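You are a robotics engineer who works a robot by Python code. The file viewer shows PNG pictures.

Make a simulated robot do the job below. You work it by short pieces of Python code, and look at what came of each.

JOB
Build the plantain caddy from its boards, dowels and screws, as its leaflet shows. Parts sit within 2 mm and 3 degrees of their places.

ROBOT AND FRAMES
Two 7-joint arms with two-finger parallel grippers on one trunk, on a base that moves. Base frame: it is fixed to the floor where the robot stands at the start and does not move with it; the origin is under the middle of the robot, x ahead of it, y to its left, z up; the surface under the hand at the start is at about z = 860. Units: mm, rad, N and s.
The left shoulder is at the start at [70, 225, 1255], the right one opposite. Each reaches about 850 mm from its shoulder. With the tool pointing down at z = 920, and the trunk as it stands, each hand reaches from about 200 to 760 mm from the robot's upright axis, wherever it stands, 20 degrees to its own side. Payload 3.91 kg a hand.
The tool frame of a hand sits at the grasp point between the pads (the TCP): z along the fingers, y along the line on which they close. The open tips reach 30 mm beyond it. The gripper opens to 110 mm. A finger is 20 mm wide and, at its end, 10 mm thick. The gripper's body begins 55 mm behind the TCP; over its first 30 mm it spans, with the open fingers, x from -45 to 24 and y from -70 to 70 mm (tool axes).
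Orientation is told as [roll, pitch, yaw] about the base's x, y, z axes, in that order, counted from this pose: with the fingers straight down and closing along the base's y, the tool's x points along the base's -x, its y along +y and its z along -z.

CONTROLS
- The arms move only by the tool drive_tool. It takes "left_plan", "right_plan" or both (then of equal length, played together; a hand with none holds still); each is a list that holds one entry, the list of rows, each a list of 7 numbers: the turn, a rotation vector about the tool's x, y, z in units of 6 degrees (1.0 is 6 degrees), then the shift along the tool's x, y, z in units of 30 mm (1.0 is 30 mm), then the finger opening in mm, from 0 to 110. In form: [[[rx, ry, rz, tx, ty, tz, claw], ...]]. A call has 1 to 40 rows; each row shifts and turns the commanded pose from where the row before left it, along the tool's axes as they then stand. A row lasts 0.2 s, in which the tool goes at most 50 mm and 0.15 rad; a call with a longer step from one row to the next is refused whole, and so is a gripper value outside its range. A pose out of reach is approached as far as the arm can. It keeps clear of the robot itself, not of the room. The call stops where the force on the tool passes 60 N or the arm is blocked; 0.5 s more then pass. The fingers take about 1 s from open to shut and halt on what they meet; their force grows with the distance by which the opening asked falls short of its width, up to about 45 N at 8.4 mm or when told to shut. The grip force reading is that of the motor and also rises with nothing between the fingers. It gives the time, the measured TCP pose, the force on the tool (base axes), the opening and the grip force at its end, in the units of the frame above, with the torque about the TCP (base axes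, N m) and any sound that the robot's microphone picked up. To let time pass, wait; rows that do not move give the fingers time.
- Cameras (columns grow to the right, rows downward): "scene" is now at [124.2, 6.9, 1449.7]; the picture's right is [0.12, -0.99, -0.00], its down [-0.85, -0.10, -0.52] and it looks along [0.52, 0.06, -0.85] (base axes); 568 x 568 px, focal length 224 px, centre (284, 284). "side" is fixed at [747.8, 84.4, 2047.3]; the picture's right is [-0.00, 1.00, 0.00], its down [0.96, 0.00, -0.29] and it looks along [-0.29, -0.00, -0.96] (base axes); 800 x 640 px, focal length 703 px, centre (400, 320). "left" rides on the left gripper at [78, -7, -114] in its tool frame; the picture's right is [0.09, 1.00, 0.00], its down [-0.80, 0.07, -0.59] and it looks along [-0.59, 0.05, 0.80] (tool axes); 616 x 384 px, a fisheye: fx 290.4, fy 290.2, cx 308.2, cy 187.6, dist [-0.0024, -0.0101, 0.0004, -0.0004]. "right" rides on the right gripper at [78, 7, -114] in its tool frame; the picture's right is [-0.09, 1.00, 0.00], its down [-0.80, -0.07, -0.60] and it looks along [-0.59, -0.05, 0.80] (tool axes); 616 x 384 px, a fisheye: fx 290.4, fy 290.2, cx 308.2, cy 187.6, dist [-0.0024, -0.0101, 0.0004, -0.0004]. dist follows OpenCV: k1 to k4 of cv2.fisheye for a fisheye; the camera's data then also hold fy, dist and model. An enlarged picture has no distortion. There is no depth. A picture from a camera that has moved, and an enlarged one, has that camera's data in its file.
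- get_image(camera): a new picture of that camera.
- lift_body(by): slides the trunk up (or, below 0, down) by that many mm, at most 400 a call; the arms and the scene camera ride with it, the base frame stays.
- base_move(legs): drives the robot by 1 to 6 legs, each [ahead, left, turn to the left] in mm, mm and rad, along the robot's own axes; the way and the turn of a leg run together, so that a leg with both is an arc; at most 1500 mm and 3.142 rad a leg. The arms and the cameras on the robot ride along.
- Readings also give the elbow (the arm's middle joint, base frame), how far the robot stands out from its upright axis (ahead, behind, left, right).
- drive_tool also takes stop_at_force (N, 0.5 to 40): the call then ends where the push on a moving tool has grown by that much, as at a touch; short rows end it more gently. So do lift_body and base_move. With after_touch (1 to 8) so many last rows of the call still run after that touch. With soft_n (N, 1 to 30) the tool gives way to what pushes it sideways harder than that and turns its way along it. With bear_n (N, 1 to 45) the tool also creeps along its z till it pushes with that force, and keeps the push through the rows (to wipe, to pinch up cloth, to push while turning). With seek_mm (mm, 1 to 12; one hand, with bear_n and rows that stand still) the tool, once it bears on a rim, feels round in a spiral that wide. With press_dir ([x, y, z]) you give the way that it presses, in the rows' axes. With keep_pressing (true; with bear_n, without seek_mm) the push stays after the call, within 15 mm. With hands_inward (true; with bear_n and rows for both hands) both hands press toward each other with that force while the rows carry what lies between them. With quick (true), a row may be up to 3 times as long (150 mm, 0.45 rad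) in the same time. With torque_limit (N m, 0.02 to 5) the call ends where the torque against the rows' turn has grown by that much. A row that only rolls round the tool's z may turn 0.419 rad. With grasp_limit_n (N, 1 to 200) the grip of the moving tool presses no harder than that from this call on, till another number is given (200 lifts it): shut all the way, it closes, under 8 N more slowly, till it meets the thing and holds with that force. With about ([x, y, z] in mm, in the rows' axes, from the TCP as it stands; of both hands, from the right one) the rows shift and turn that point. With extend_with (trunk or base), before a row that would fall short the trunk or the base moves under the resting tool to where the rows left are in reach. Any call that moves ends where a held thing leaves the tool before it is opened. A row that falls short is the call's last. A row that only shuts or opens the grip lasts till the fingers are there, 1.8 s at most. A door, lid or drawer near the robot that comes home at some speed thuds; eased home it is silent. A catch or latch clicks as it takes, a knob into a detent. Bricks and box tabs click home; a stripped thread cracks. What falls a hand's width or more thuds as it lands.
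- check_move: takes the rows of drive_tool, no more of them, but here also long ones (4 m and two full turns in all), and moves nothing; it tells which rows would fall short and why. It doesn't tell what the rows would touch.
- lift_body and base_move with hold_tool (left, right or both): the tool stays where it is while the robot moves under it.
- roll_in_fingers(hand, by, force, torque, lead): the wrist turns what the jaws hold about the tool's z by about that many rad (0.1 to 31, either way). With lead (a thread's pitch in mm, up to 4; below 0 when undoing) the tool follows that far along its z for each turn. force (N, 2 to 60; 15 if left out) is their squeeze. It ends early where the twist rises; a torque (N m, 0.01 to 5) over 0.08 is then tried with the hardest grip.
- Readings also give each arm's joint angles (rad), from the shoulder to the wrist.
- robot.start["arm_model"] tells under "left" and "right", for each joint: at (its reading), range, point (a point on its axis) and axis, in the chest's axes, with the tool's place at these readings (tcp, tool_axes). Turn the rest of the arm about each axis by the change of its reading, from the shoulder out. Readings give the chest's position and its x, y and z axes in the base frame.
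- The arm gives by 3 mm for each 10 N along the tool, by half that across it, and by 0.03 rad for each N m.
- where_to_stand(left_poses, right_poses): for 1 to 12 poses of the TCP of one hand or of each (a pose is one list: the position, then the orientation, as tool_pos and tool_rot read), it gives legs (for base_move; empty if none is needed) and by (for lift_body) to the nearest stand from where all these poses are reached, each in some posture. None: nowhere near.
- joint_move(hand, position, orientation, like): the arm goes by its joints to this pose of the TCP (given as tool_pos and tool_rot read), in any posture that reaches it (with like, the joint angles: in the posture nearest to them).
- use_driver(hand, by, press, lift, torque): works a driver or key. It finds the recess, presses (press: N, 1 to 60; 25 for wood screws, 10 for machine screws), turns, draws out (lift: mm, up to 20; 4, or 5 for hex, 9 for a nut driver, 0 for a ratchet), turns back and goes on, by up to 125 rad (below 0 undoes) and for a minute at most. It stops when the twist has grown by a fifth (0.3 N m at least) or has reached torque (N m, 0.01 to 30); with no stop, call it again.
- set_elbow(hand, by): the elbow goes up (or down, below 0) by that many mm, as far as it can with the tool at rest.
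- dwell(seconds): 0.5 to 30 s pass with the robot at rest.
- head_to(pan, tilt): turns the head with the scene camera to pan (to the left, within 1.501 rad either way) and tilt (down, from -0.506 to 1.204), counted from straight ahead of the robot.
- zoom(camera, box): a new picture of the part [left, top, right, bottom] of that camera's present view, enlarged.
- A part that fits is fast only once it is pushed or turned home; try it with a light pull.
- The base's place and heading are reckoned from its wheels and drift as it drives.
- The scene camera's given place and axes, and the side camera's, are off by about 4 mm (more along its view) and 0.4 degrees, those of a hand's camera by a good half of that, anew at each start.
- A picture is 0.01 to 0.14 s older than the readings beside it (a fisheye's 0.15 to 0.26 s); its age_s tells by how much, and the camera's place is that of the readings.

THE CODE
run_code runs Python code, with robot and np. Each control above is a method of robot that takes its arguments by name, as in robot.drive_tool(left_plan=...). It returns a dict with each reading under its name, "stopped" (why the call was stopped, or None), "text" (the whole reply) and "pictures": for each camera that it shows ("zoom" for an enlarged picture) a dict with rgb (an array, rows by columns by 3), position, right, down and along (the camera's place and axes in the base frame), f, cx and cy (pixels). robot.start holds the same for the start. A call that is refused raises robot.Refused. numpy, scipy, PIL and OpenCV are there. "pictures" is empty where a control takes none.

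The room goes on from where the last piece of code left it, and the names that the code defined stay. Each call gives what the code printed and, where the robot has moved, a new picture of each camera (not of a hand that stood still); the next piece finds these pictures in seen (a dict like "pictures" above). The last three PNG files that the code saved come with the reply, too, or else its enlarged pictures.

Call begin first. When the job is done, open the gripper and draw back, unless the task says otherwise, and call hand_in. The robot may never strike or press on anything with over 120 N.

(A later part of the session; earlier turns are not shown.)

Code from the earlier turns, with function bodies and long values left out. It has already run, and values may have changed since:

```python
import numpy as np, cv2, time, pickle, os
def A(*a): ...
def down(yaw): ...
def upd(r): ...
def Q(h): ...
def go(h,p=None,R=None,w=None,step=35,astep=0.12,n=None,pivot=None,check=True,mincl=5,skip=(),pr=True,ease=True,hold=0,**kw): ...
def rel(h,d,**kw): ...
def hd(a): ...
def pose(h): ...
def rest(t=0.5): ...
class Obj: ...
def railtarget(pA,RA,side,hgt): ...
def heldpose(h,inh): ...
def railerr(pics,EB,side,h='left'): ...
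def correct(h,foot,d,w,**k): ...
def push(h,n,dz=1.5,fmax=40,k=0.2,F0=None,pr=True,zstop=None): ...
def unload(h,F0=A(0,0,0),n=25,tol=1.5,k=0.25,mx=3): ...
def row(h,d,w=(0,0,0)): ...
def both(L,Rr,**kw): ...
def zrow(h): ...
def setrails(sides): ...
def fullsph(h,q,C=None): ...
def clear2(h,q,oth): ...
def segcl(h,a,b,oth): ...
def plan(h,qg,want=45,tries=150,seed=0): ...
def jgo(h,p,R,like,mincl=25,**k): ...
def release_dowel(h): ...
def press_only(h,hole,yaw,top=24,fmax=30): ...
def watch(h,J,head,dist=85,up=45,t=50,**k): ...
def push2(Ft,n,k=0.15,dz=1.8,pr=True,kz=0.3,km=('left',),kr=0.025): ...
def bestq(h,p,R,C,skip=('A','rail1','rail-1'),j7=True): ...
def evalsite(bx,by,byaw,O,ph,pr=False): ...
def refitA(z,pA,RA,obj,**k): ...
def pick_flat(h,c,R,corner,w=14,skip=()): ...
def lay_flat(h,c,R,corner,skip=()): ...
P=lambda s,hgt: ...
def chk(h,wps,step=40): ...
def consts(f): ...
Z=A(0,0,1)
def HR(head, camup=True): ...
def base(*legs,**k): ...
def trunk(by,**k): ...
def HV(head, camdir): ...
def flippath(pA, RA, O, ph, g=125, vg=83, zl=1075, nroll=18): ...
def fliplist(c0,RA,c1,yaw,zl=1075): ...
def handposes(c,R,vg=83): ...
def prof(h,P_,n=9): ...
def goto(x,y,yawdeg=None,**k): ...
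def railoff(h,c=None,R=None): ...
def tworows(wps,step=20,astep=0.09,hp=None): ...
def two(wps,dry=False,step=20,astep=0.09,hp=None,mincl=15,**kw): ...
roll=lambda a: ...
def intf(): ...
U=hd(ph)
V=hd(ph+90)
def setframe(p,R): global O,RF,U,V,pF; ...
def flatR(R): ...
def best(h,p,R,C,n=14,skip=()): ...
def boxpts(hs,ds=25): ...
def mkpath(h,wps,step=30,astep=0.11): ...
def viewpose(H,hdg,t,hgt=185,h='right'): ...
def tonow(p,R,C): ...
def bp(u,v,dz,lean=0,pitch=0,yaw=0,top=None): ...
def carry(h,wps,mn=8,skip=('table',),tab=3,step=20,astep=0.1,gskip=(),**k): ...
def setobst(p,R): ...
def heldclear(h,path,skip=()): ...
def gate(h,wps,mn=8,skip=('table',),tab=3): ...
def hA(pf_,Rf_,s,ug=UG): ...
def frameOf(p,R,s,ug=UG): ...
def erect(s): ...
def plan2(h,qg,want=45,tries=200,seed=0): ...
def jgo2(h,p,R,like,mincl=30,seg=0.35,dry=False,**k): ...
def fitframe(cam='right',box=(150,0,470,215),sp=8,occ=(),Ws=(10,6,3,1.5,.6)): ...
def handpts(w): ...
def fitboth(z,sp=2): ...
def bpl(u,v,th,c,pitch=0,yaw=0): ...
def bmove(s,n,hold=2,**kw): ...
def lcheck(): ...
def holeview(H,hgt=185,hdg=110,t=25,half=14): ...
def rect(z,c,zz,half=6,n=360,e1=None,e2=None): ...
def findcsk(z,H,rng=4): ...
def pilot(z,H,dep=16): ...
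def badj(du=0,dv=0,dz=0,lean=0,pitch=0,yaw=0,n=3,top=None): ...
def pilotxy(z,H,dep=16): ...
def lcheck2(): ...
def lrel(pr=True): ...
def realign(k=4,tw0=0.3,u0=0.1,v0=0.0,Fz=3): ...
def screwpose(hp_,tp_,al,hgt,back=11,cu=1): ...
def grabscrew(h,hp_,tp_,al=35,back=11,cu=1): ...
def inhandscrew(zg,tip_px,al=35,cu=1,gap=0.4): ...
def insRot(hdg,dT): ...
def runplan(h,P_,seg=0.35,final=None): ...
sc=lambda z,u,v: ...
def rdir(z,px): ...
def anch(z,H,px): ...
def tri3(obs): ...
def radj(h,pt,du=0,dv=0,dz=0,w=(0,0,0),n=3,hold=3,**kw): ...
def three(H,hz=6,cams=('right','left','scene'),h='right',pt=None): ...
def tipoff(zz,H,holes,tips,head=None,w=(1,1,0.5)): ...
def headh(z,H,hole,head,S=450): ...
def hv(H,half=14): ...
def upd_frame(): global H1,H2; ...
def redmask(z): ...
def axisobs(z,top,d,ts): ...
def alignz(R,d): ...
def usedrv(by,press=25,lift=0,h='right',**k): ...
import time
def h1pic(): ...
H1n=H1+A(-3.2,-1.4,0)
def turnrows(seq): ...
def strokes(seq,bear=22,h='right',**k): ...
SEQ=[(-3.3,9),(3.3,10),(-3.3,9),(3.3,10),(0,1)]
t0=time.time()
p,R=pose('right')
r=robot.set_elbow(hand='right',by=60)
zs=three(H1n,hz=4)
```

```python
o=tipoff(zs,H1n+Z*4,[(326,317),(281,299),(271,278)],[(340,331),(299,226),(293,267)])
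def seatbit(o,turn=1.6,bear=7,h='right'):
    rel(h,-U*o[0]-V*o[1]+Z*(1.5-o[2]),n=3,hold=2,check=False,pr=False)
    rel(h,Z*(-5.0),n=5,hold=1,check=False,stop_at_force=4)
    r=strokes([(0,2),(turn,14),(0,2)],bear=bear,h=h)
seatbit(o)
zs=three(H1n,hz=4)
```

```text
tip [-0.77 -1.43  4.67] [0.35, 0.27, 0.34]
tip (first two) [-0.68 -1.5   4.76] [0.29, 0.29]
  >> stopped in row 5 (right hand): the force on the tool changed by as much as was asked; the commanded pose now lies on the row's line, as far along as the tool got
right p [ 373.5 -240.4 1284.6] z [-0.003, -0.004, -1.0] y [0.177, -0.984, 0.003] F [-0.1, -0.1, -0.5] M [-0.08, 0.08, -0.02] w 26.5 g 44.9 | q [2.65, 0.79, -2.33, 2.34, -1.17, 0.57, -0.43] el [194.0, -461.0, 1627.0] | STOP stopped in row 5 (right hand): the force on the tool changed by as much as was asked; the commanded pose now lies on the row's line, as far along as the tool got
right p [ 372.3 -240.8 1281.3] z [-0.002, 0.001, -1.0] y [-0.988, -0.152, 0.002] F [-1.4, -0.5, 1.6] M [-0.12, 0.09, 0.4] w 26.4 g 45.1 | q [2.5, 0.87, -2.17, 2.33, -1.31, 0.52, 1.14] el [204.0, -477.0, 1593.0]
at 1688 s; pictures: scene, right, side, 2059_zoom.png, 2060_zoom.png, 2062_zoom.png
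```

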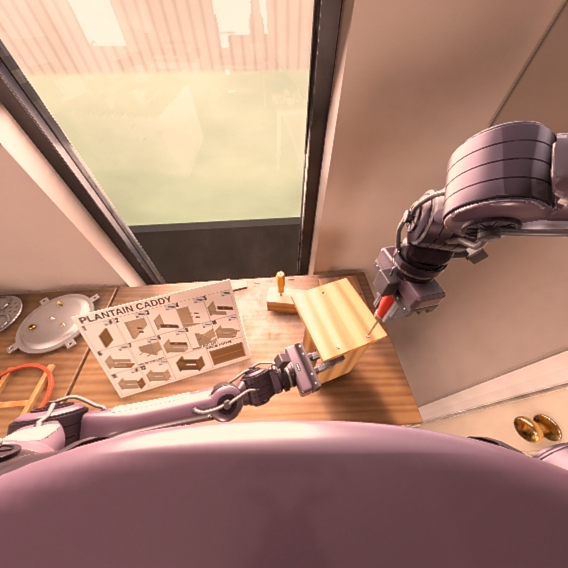

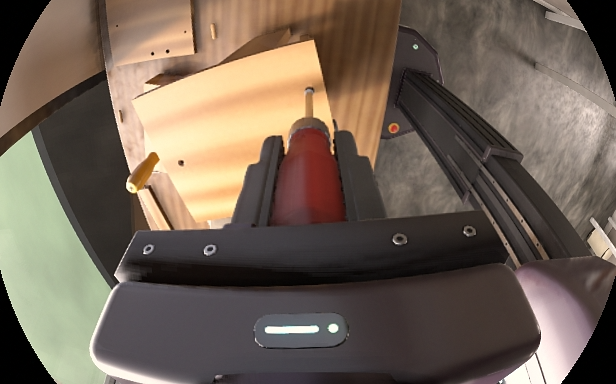

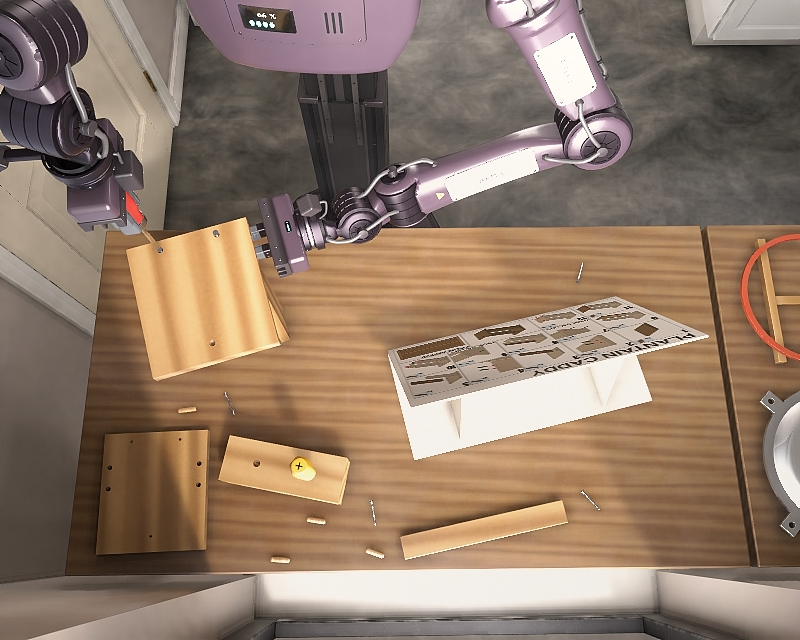

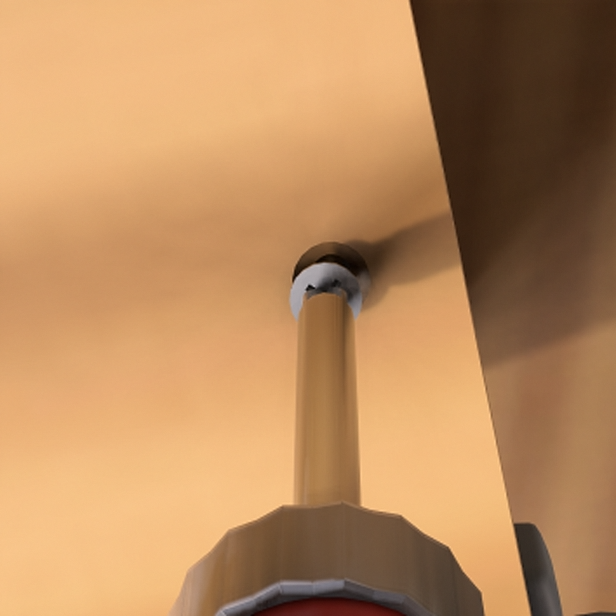

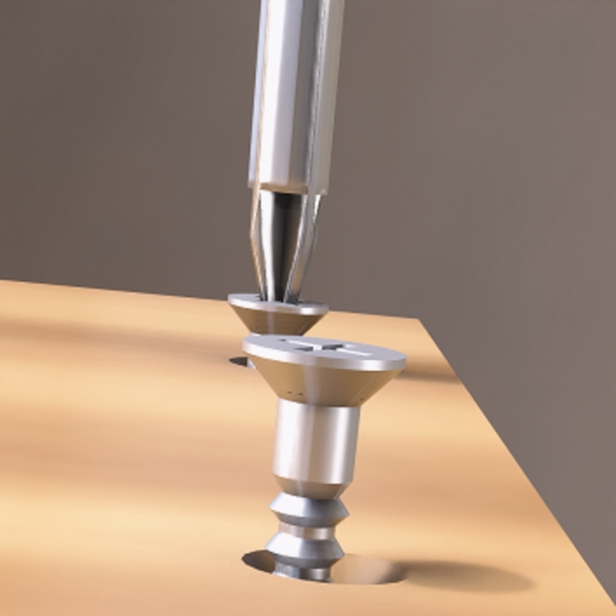

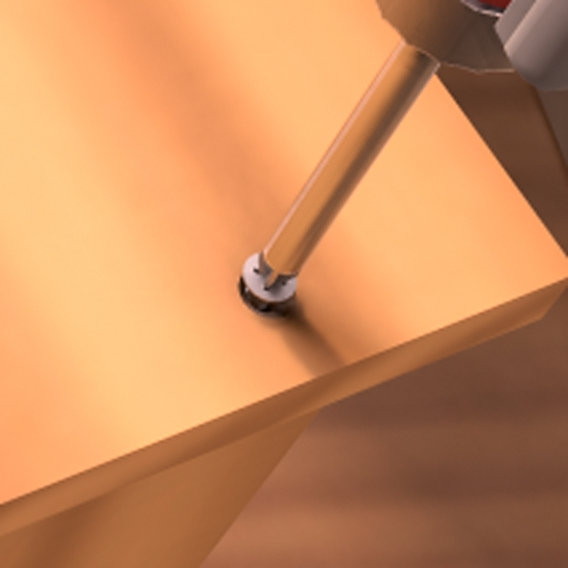

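```python
def onestroke(a=3.0,lim=0.85,bear=25,n=15,h='right',j7lo=-1.3):
    back=Q(h)[6]-j7lo
    if back>0.1:
        robot.drive_tool(**{h+'_plan':[turnrows([(-back,max(2,int(np.ceil(back/0.38)))),(0,1)])]},bear_n=bear)
    r=strokes([(a,n),(0,1)],bear=bear,h=h,torque_limit=lim)
    return r
for k in range(4):
    r=onestroke()
    if r['stopped']: break
x=lrel()
zs=three(H1n,hz=2)
```

```text
right p [ 372.  -239.7 1280.1] z [-0.003, -0.006, -1.0] y [-0.919, 0.394, -0.0] F [-2.2, -2.2, 25.2] M [-0.22, 0.3, 0.47] w 26.5 g 44.6 | q [2.27, 0.93, -1.91, 2.3, -1.48, 0.46, 1.67] el [227.0, -491.0, 1554.0] 
right p [ 372.6 -240.2 1279.4] z [-0.002, -0.008, -1.0] y [-0.904, 0.427, -0.002] F [-1.6, -2.5, 25.9] M [-0.33, 0.24, 0.42] w 26.5 g 45.4 | q [2.24, 0.93, -1.88, 2.3, -1.5, 0.45, 1.71] el [230.0, -491.0, 1550.0] 
right p [ 373.5 -241.6 1279.6] z [-0.003, -0.004, -1.0] y [-0.912, 0.411, 0.001] F [-2.1, -2.1, 26.2] M [-0.26, 0.3, 0.54] w 26.5 g 45.1 | q [2.23, 0.94, -1.88, 2.3, -1.5, 0.44, 1.68] el [229.0, -490.0, 1548.0] 
right p [ 372.6 -240.7 1279.1] z [0.0, -0.004, -1.0] y [-0.905, 0.426, -0.002] F [-1.2, -2.5, 23.2] M [-0.27, 0.22, 0.54] w 26.5 g 45.1 | q [2.23, 0.94, -1.88, 2.31, -1.5, 0.44, 1.71] el [228.0, -489.0, 1551.0] 
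L top [0.94 0.37 0.3 ] foot [ 2.69 -0.91] twist -0.11 | frame [ 360.13 -201.27 1129.58] 17.36 F [2.9, 0.3, -0.1]
at 1716 s; pictures: scene, right, left, side, 2073_zoom.png, 2074_zoom.png, 2076_zoom.png
```

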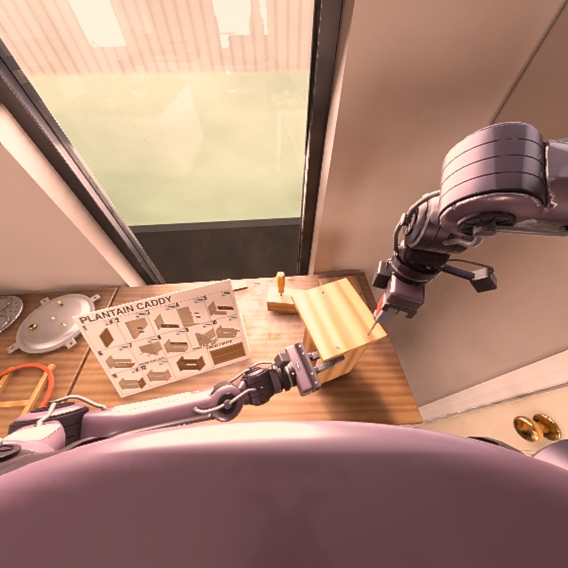

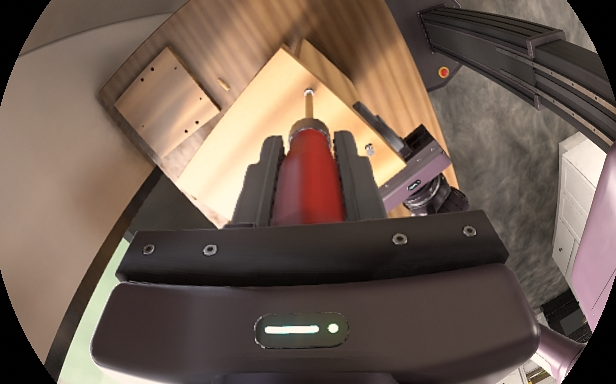

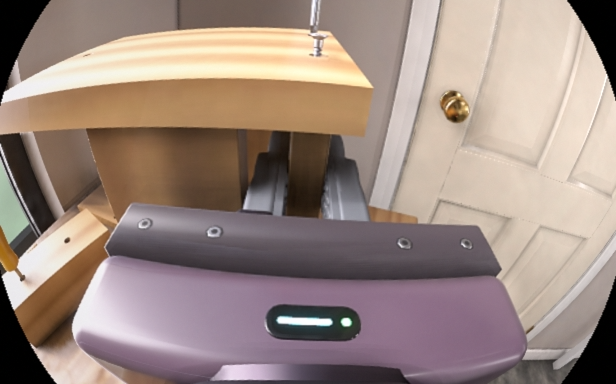

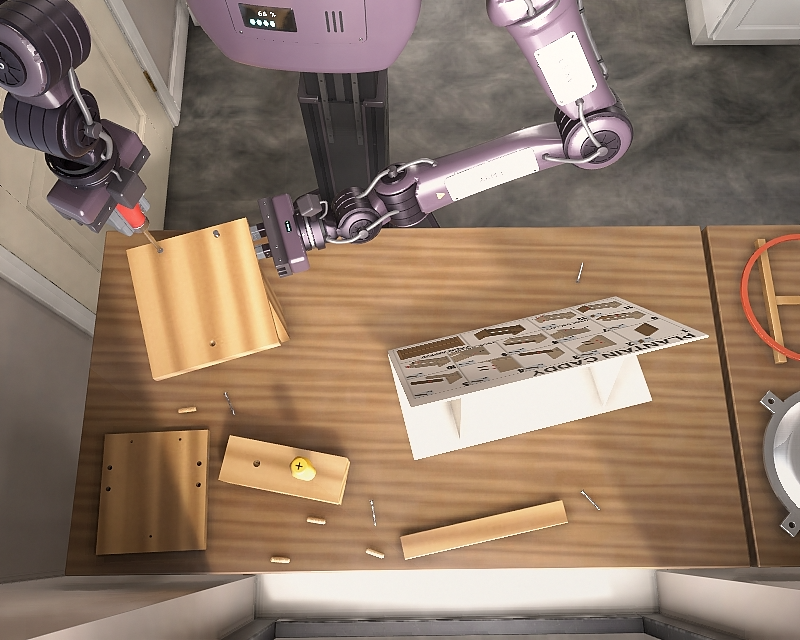

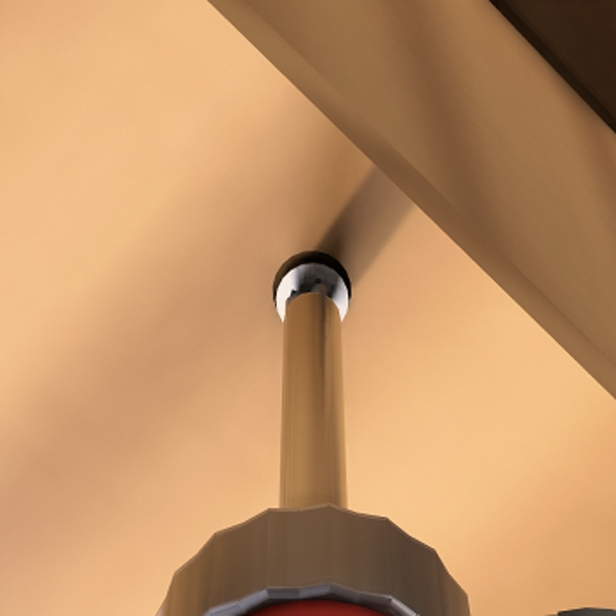

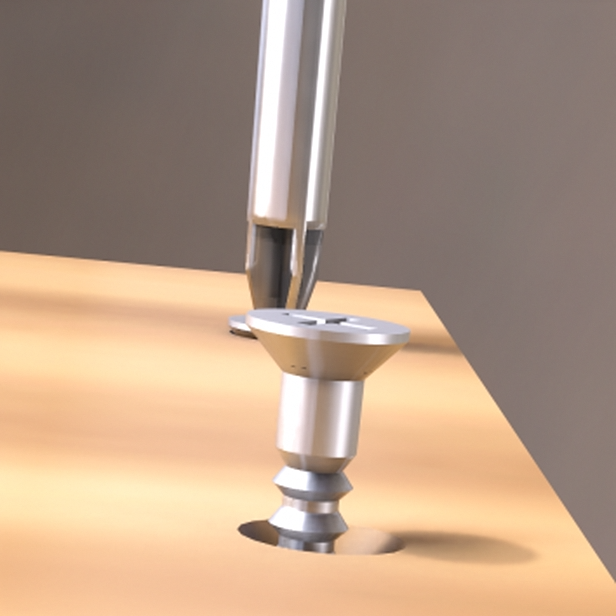

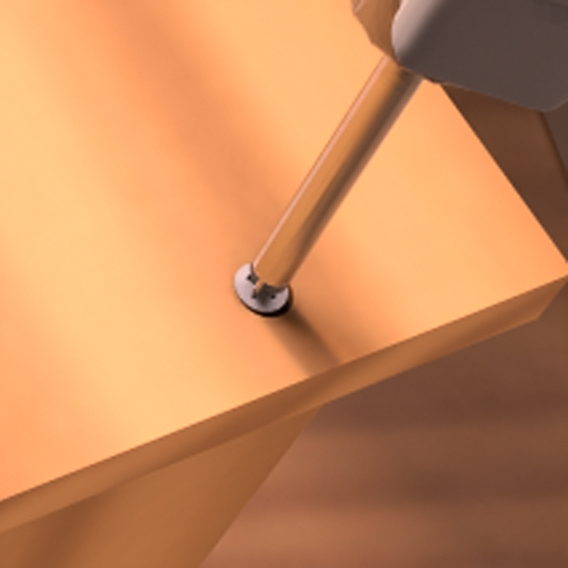

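```python
r=strokes([(-2.0,6),(0,2)],bear=6)
p,R=pose('right'); pH1=p.copy(); print(pH1)
go('right',p+Z*24,R,n=4,check=False,pr=False)
Uc=hd(17.3); Vc=hd(107.3)
pH2=pH1+80*Vc+Uc*0.9
go('right',A(pH2[0],pH2[1],1304),down(190),step=12,check=False,pr=False)
r=robot.set_elbow(hand='right',by=70); upd(r)
go('right',A(pH2[0],pH2[1],1295.5),down(190),n=3,hold=2,check=False)
rest(0.6)
H2n=H1n+80*Vc
zs=three(H2n,hz=10)
```

```text
right p [ 372.7 -241.  1279.2] z [0.003, 0.004, -1.0] y [-0.03, -1.0, -0.004] F [1.1, -0.4, 5.1] M [-0.14, -0.04, 0.03] w 26.4 g 44.5 | q [2.25, 0.94, -1.89, 2.32, -1.48, 0.44, -0.27] el [227.0, -494.0, 1552.0] 
[ 372.7 -241.  1279.2]
right p [ 349.9 -163.2 1296. ] z [-0.003, -0.002, -1.0] y [0.177, -0.984, 0.002] F [-0.8, 0.2, -0.5] M [0.0, 0.0, -0.02] w 26.4 g 44.8 | q [2.76, 0.52, -2.29, 2.39, -0.86, 0.68, -0.07] el [190.0, -398.0, 1677.0]
at 1724 s; pictures: scene, right, left, side, 2084_zoom.png, 2085_zoom.png, 2087_zoom.png
```

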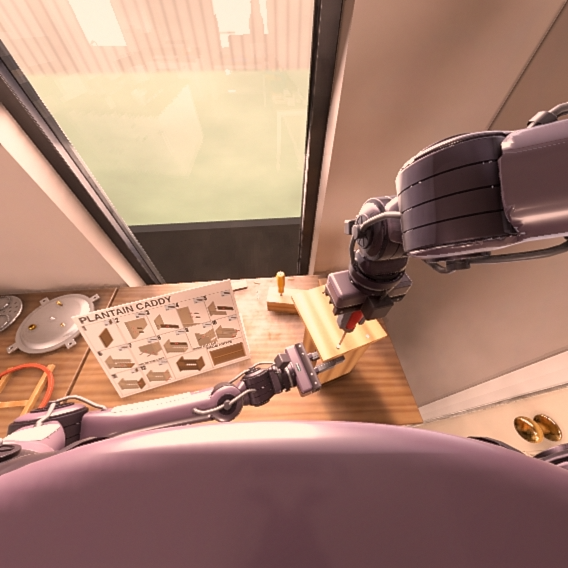

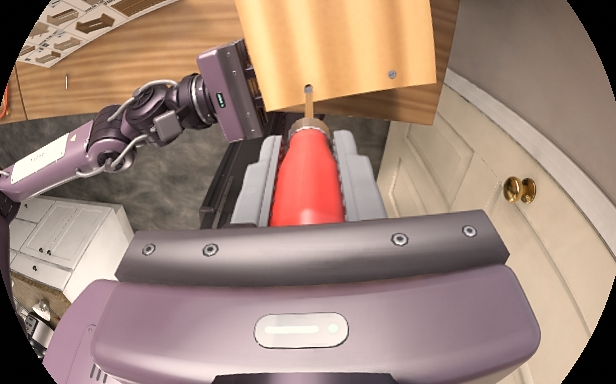

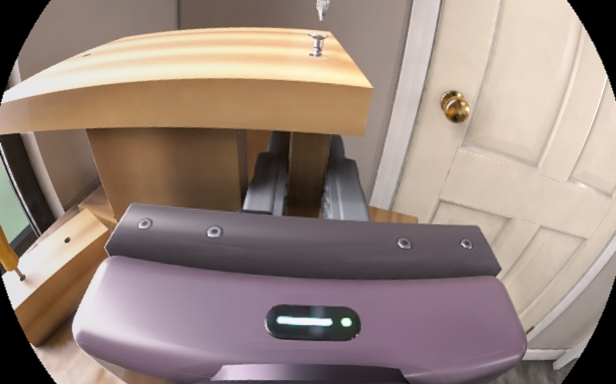

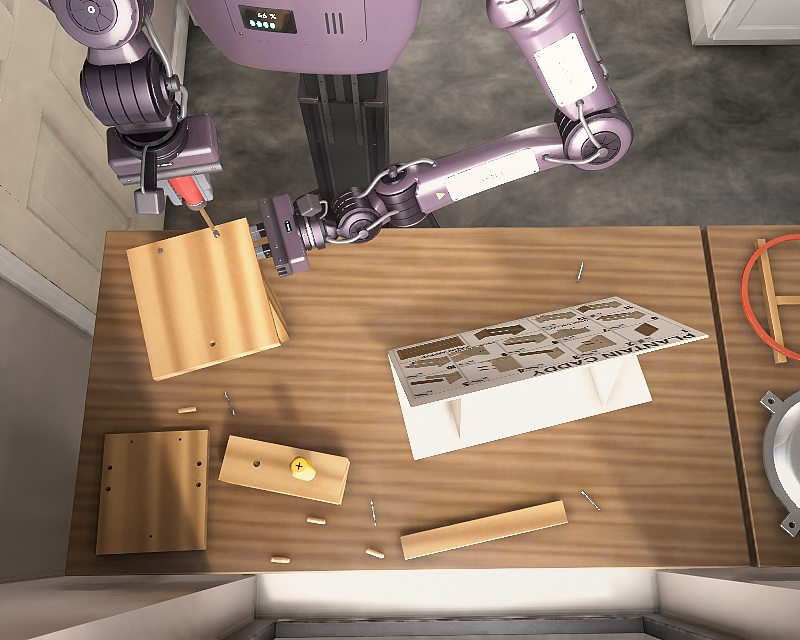

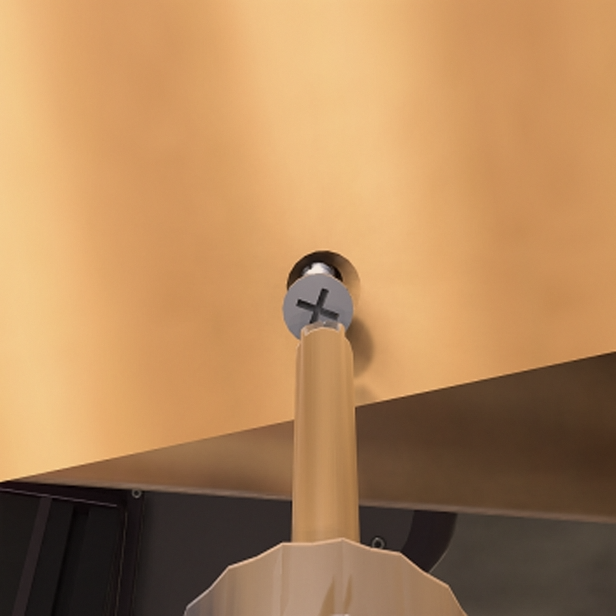

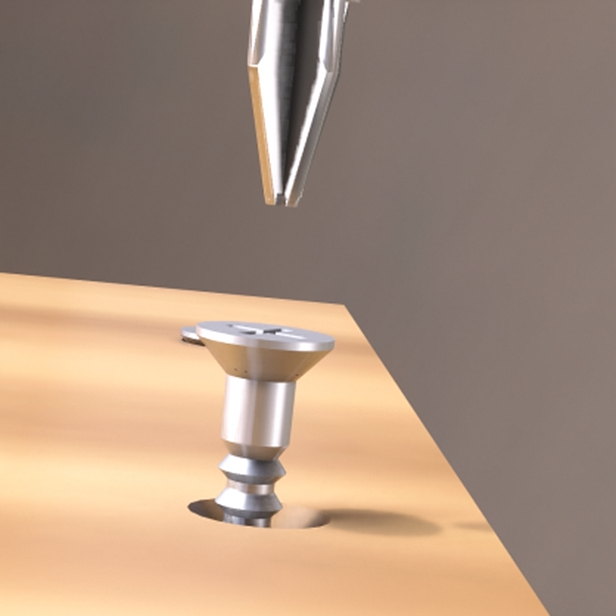

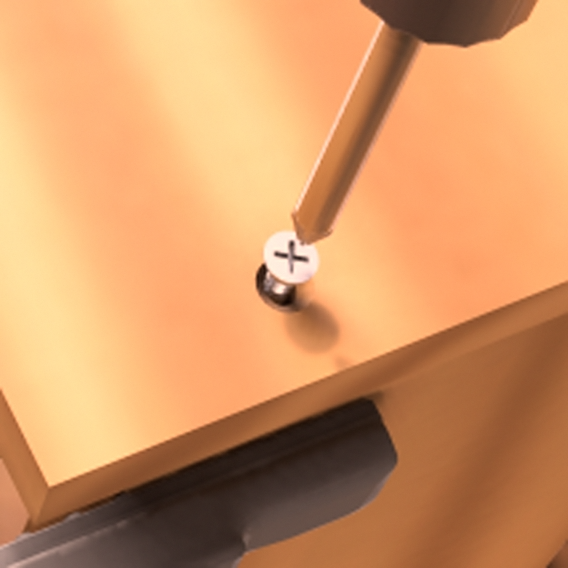

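```python
o=tipoff(zs,H2n+Z*10,[(318,308),(265,332),(291,257)],[(324,322),(281,206),(306,241)])
seatbit(o,turn=1.5,bear=9)
zs=three(H2n,hz=10)
```

```text
tip [-0.15 -0.68  5.92] [0.32, 0.19, 0.4]
tip (first two) [-0.04 -0.67  6.  ] [0.23, 0.23]
  >> stopped in row 4 (right hand): the force on the tool changed by as much as was asked; the commanded pose now lies on the row's line, as far along as the tool got
right p [ 348.2 -163.  1290. ] z [-0.0, -0.004, -1.0] y [0.177, -0.984, 0.004] F [0.9, 0.0, -1.6] M [0.0, -0.08, 0.03] w 26.4 g 45.3 | q [2.63, 0.59, -2.17, 2.38, -1.0, 0.63, -0.09] el [215.0, -416.0, 1653.0] | STOP stopped in row 4 (right hand): the force on the tool changed by as much as was asked; the commanded pose now lies on the row's line, as far along as the tool got
right p [ 350.1 -163.5 1288.2] z [-0.001, -0.005, -1.0] y [-0.97, -0.245, 0.002] F [-1.0, -2.4, 8.6] M [-0.2, 0.1, 0.23] w 26.4 g 45.2 | q [2.47, 0.65, -2.02, 2.37, -1.16, 0.58, 1.37] el [240.0, -429.0, 1625.0]
at 1730 s; pictures: scene, right, side, 2092_zoom.png, 2093_zoom.png, 2095_zoom.png
```

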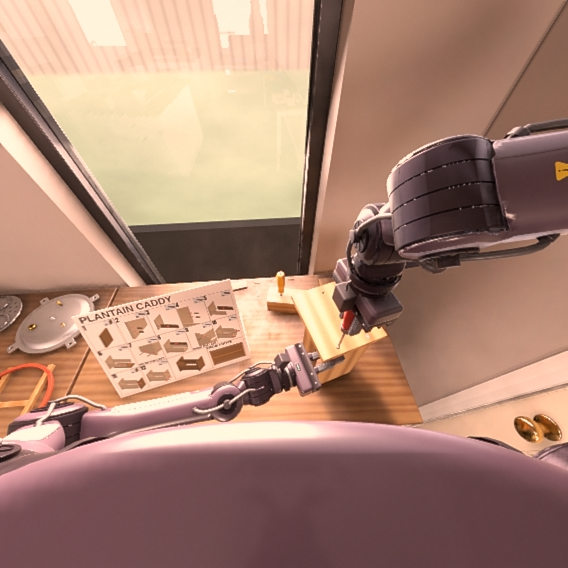

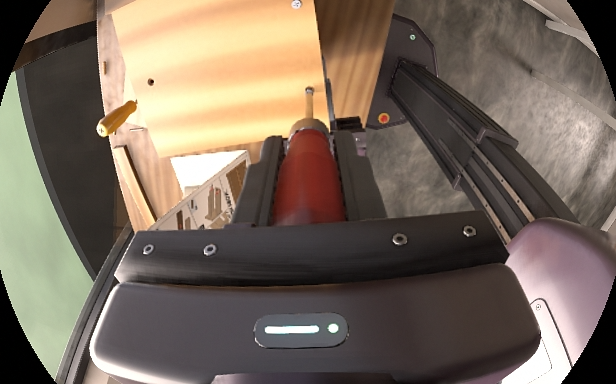

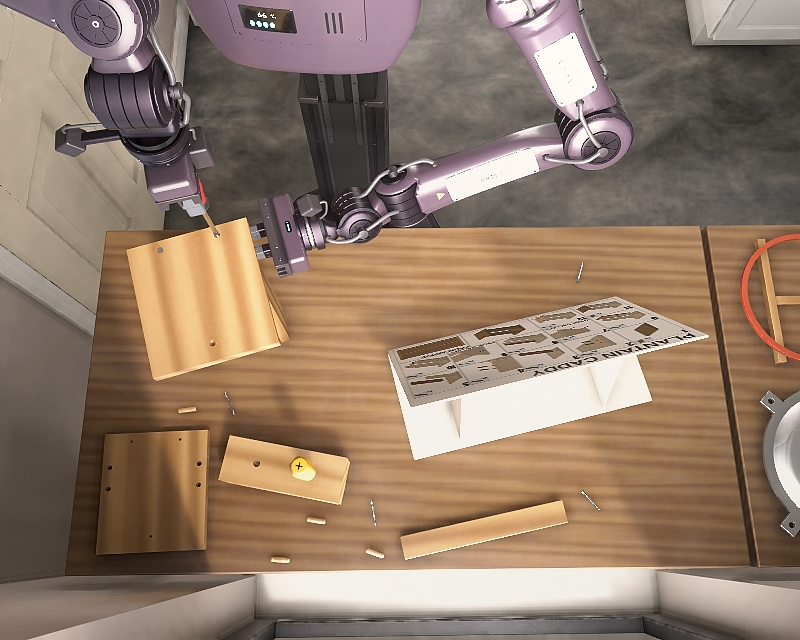

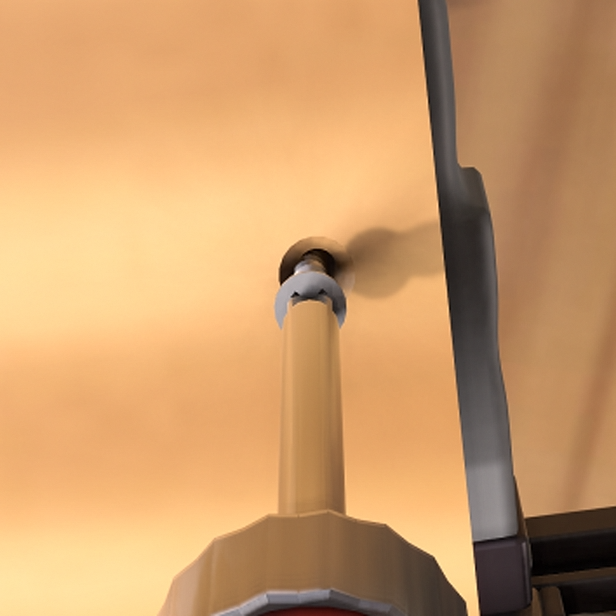

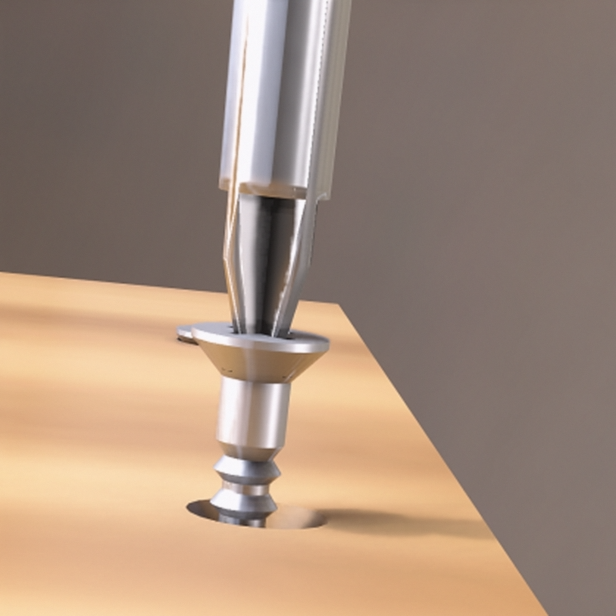

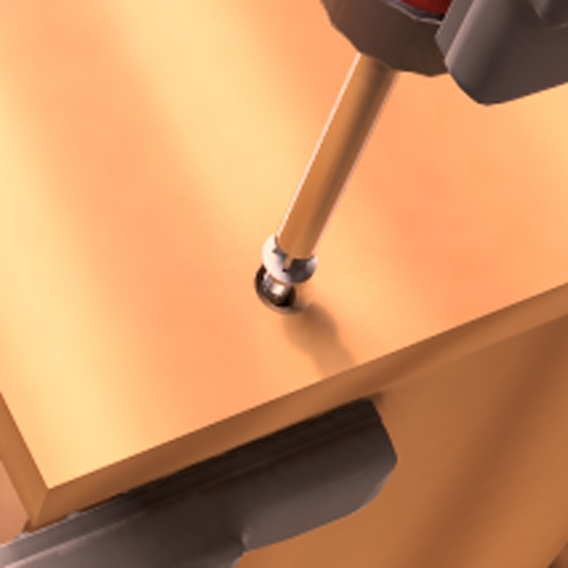

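```python
r=strokes([(0,3),(0.6,3)],bear=24)
for k in range(4):
    r=strokes(SEQ,bear=25)
    if r['stopped']: break
x=lrel()
zs=three(H2n,hz=3)
```

```text
right p [ 347.7 -163.5 1287. ] z [-0.001, -0.011, -1.0] y [-0.94, 0.341, -0.003] F [-1.8, -2.8, 20.4] M [-0.33, 0.23, 0.31] w 26.4 g 44.7 | q [2.41, 0.66, -1.96, 2.36, -1.22, 0.57, 1.96] el [247.0, -428.0, 1617.0] 
right p [ 348.2 -163.3 1285. ] z [-0.001, -0.007, -1.0] y [-0.94, 0.341, -0.001] F [-1.2, -3.2, 23.5] M [-0.3, 0.21, 0.38] w 26.4 g 45.0 | q [2.1, 0.71, -1.64, 2.34, -1.5, 0.48, 1.92] el [285.0, -447.0, 1554.0] 
right p [ 349.2 -163.4 1284. ] z [-0.004, -0.004, -1.0] y [-0.941, 0.339, 0.002] F [-1.3, -1.3, 22.7] M [-0.29, 0.17, 0.46] w 26.4 g 45.4 | q [2.09, 0.71, -1.64, 2.34, -1.5, 0.48, 1.91] el [283.0, -449.0, 1554.0] 
right p [ 348.6 -164.4 1282. ] z [-0.001, -0.008, -1.0] y [-0.943, 0.333, -0.002] F [-1.4, -2.7, 24.0] M [-0.35, 0.2, 0.42] w 26.4 g 44.8 | q [2.09, 0.71, -1.64, 2.34, -1.5, 0.47, 1.91] el [283.0, -445.0, 1550.0] 
right p [ 349.3 -164.  1279.9] z [0.001, -0.005, -1.0] y [-0.943, 0.333, -0.003] F [-0.9, -2.7, 22.7] M [-0.31, 0.17, 0.49] w 26.4 g 45.4 | q [2.08, 0.72, -1.64, 2.34, -1.5, 0.46, 1.91] el [287.0, -448.0, 1550.0] 
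L top [0.37 0.12 0.35] foot [ 2.02 -1.05] twist -0.40 | frame [ 359.16 -200.9  1129.68] 17.14 F [2.3, 0.9, 0.4]
at 1765 s; pictures: scene, right, left, side, 2103_zoom.png, 2104_zoom.png, 2106_zoom.png
```

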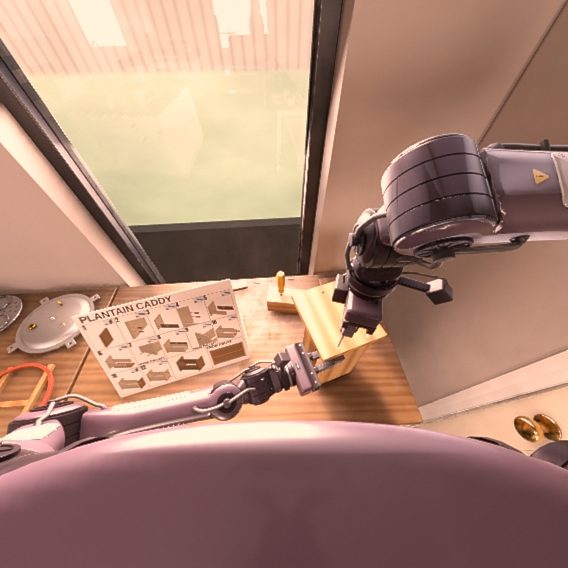

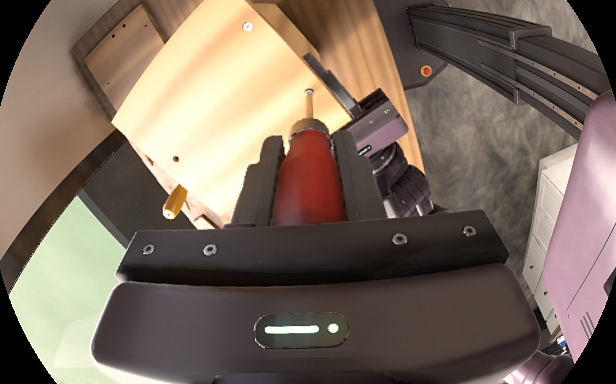

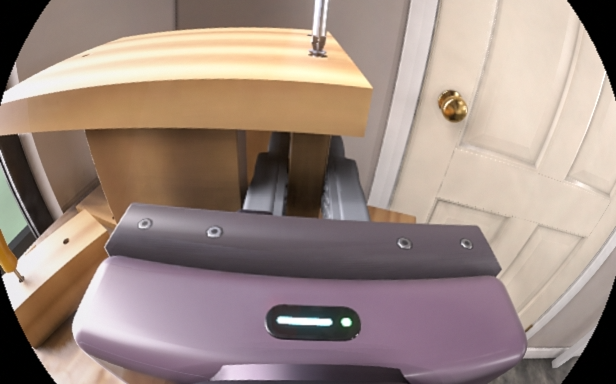

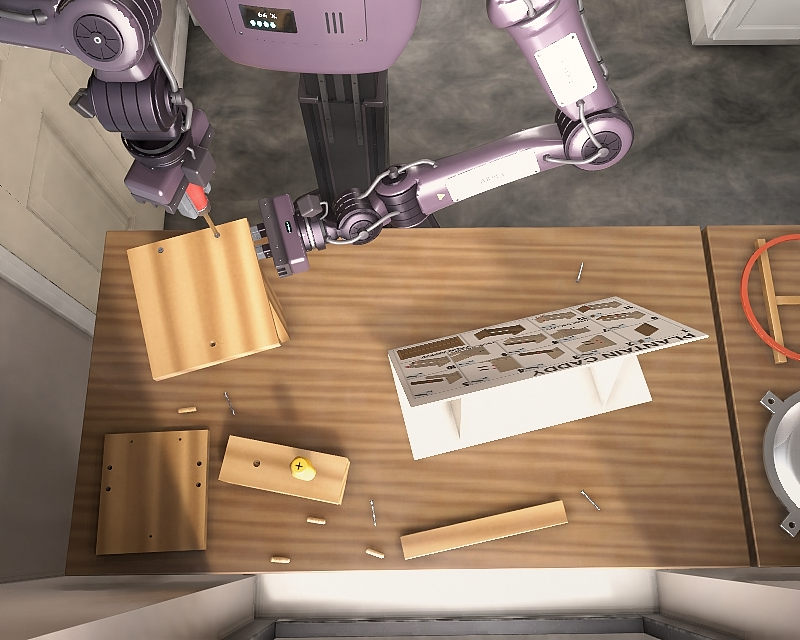

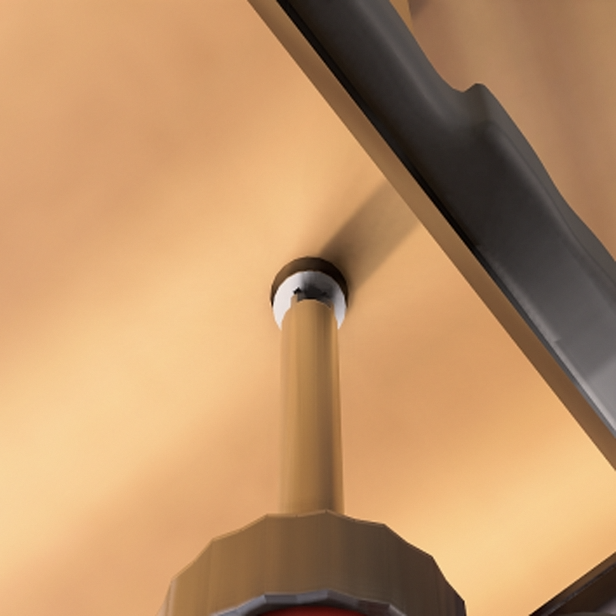

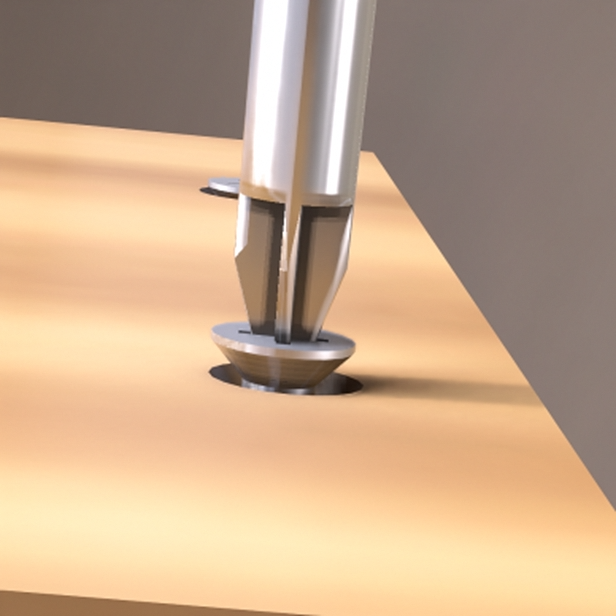

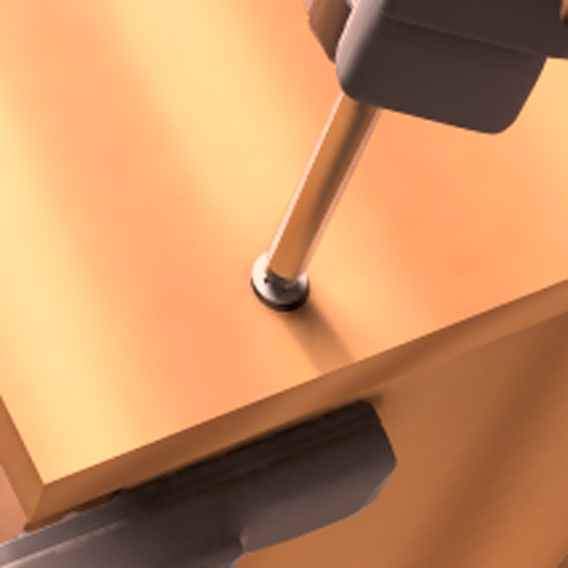

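```python
for k in range(4):
    r=onestroke(a=3.0,n=18)
    if r['stopped']: break
print(r['text'][-300:])
x=lrel()
zs=three(H2n,hz=1)
```

```text
right p [ 349.1 -162.6 1279.4] z [-0.001, -0.008, -1.0] y [-0.991, 0.133, 0.0] F [-0.7, -2.5, 23.3] M [-0.3, 0.21, 0.49] w 26.5 g 45.1 | q [2.08, 0.71, -1.64, 2.34, -1.5, 0.46, 1.71] el [287.0, -443.0, 1550.0] 
right p [ 349.  -163.2 1279.8] z [-0.001, -0.01, -1.0] y [-0.992, 0.125, 0.0] F [-1.8, -1.5, 23.2] M [-0.34, 0.22, 0.51] w 26.5 g 44.7 | q [2.08, 0.71, -1.64, 2.34, -1.49, 0.46, 1.7] el [287.0, -446.0, 1551.0] 
right p [ 348.3 -163.9 1278.3] z [-0.005, -0.007, -1.0] y [-0.993, 0.121, 0.004] F [-3.0, -2.0, 23.5] M [-0.28, 0.31, 0.59] w 26.4 g 44.8 | q [2.07, 0.71, -1.65, 2.34, -1.5, 0.46, 1.69] el [287.0, -448.0, 1547.0] 
  >> stopped in row 5 (right hand): the torque grew by the amount asked; the commanded pose is now the measured one
right p [ 349.8 -163.1 1277.4] z [0.002, -0.003, -1.0] y [0.545, -0.838, 0.004] F [0.0, 0.2, 1.2] M [0.04, -0.06, -0.01] w 26.5 g 44.9 | q [2.09, 0.71, -1.66, 2.35, -1.48, 0.46, -0.57] el [286.0, -444.0, 1550.0] | STOP stopped in row 5 (right hand): the torque grew by the amount asked; the commanded pose is now the measured one
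t: [420.0, 265.0, 460.0, 472.0]
chest position: [34.3, -24.4, 1433.2]
chest axes: [[0.9982, -0.0597, -0.0027], [0.0597, 0.9982, 0.0002], [0.0027, -0.0003, 1.0]]
head pan, tilt: [0.0, 0.902]
stopped in row 5 (right hand): the torque grew by the amount asked; the commanded pose is now the measured one
L top [0.54 0.13 0.82] foot [ 0.51 -1.54] twist -0.03 | frame [ 360.14 -201.43 1130.12] 16.82 F [-1.5, 0.6, 0.3]
at 1792 s; pictures: scene, right, left, side, 2117_zoom.png, 2118_zoom.png, 2120_zoom.png
```

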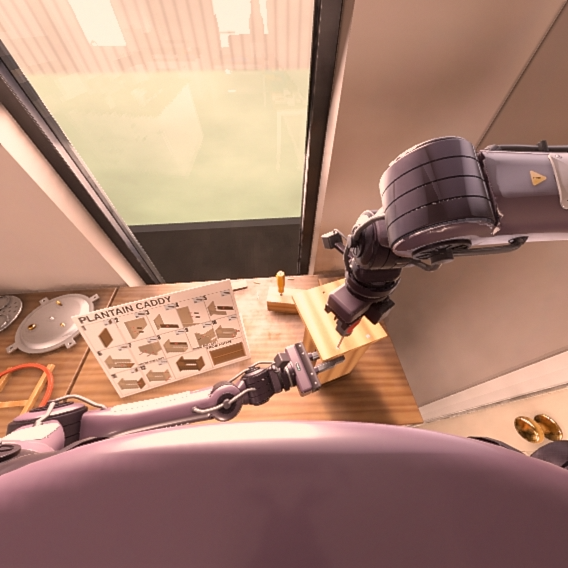

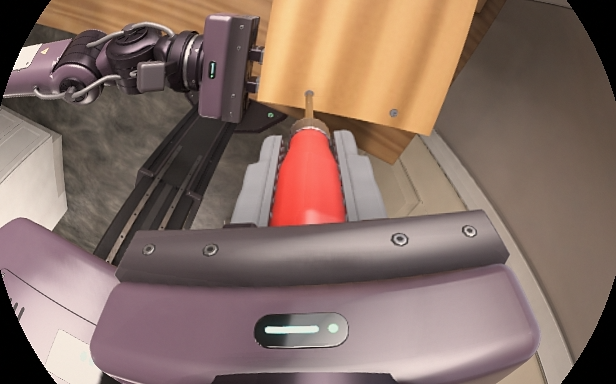

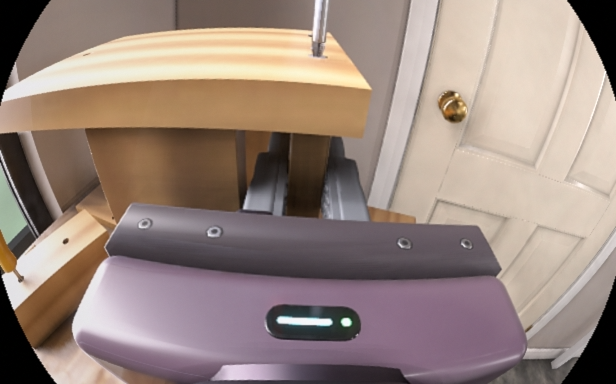

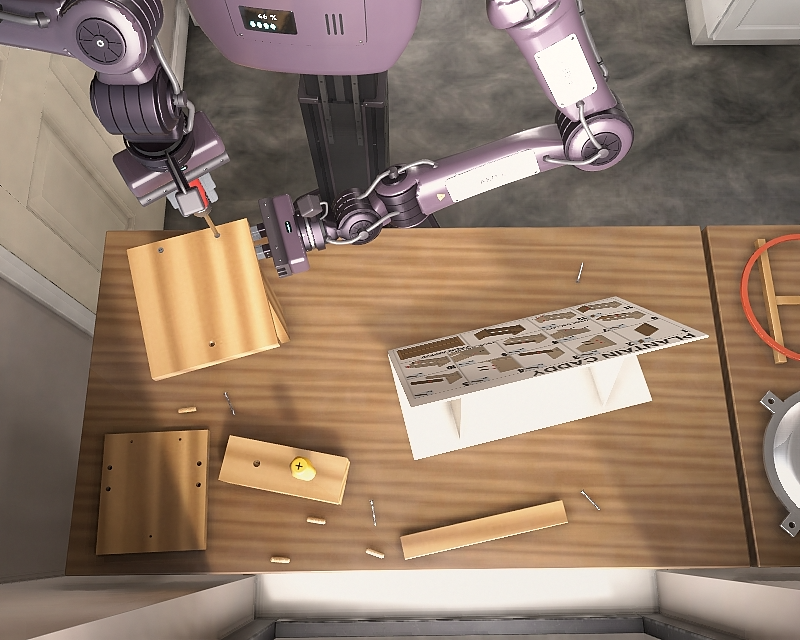

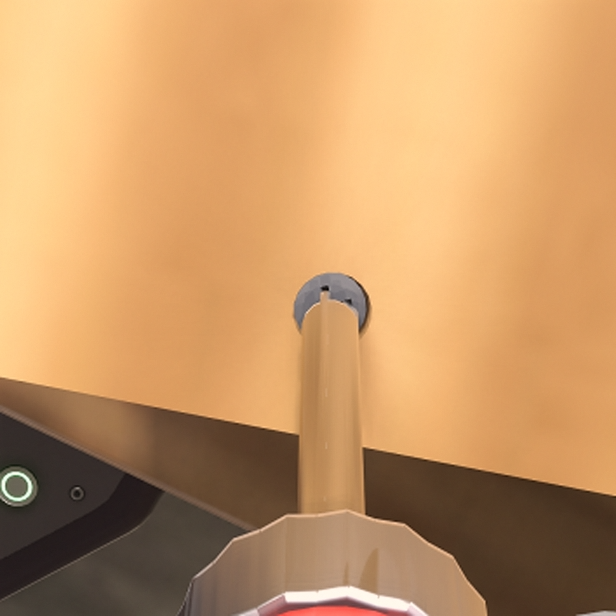

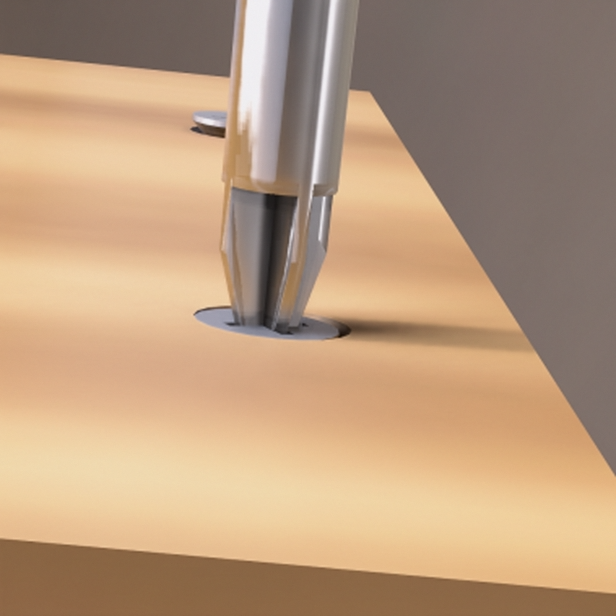

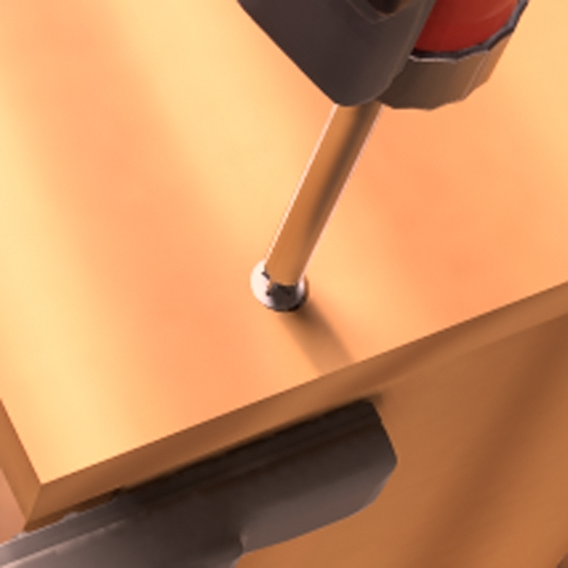

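```python
def snug(target=0.9,da=0.06,nmax=14,h='right',bear=25):
    r=robot.drive_tool(**{h+'_plan':[turnrows([(0,5)])]},bear_n=bear); upd(r)
    out=[]
    for k in range(nmax):
        r=robot.drive_tool(**{h+'_plan':[turnrows([(da,1),(0,2)])]},bear_n=bear); upd(r)
        M=r[h+'_moment'][2]; out.append((round(Q(h)[6],3),M,r[h+'_force'][2]))
        if M>=target or r['stopped']: break
    print(out); return out
o_=snug()
zs=three(H2n,hz=1,cams=('left',))
```

```text
[(np.float64(-0.538), 0.92, 26.6)]
at 1795 s; pictures: scene, left, side, 2124_zoom.png
```

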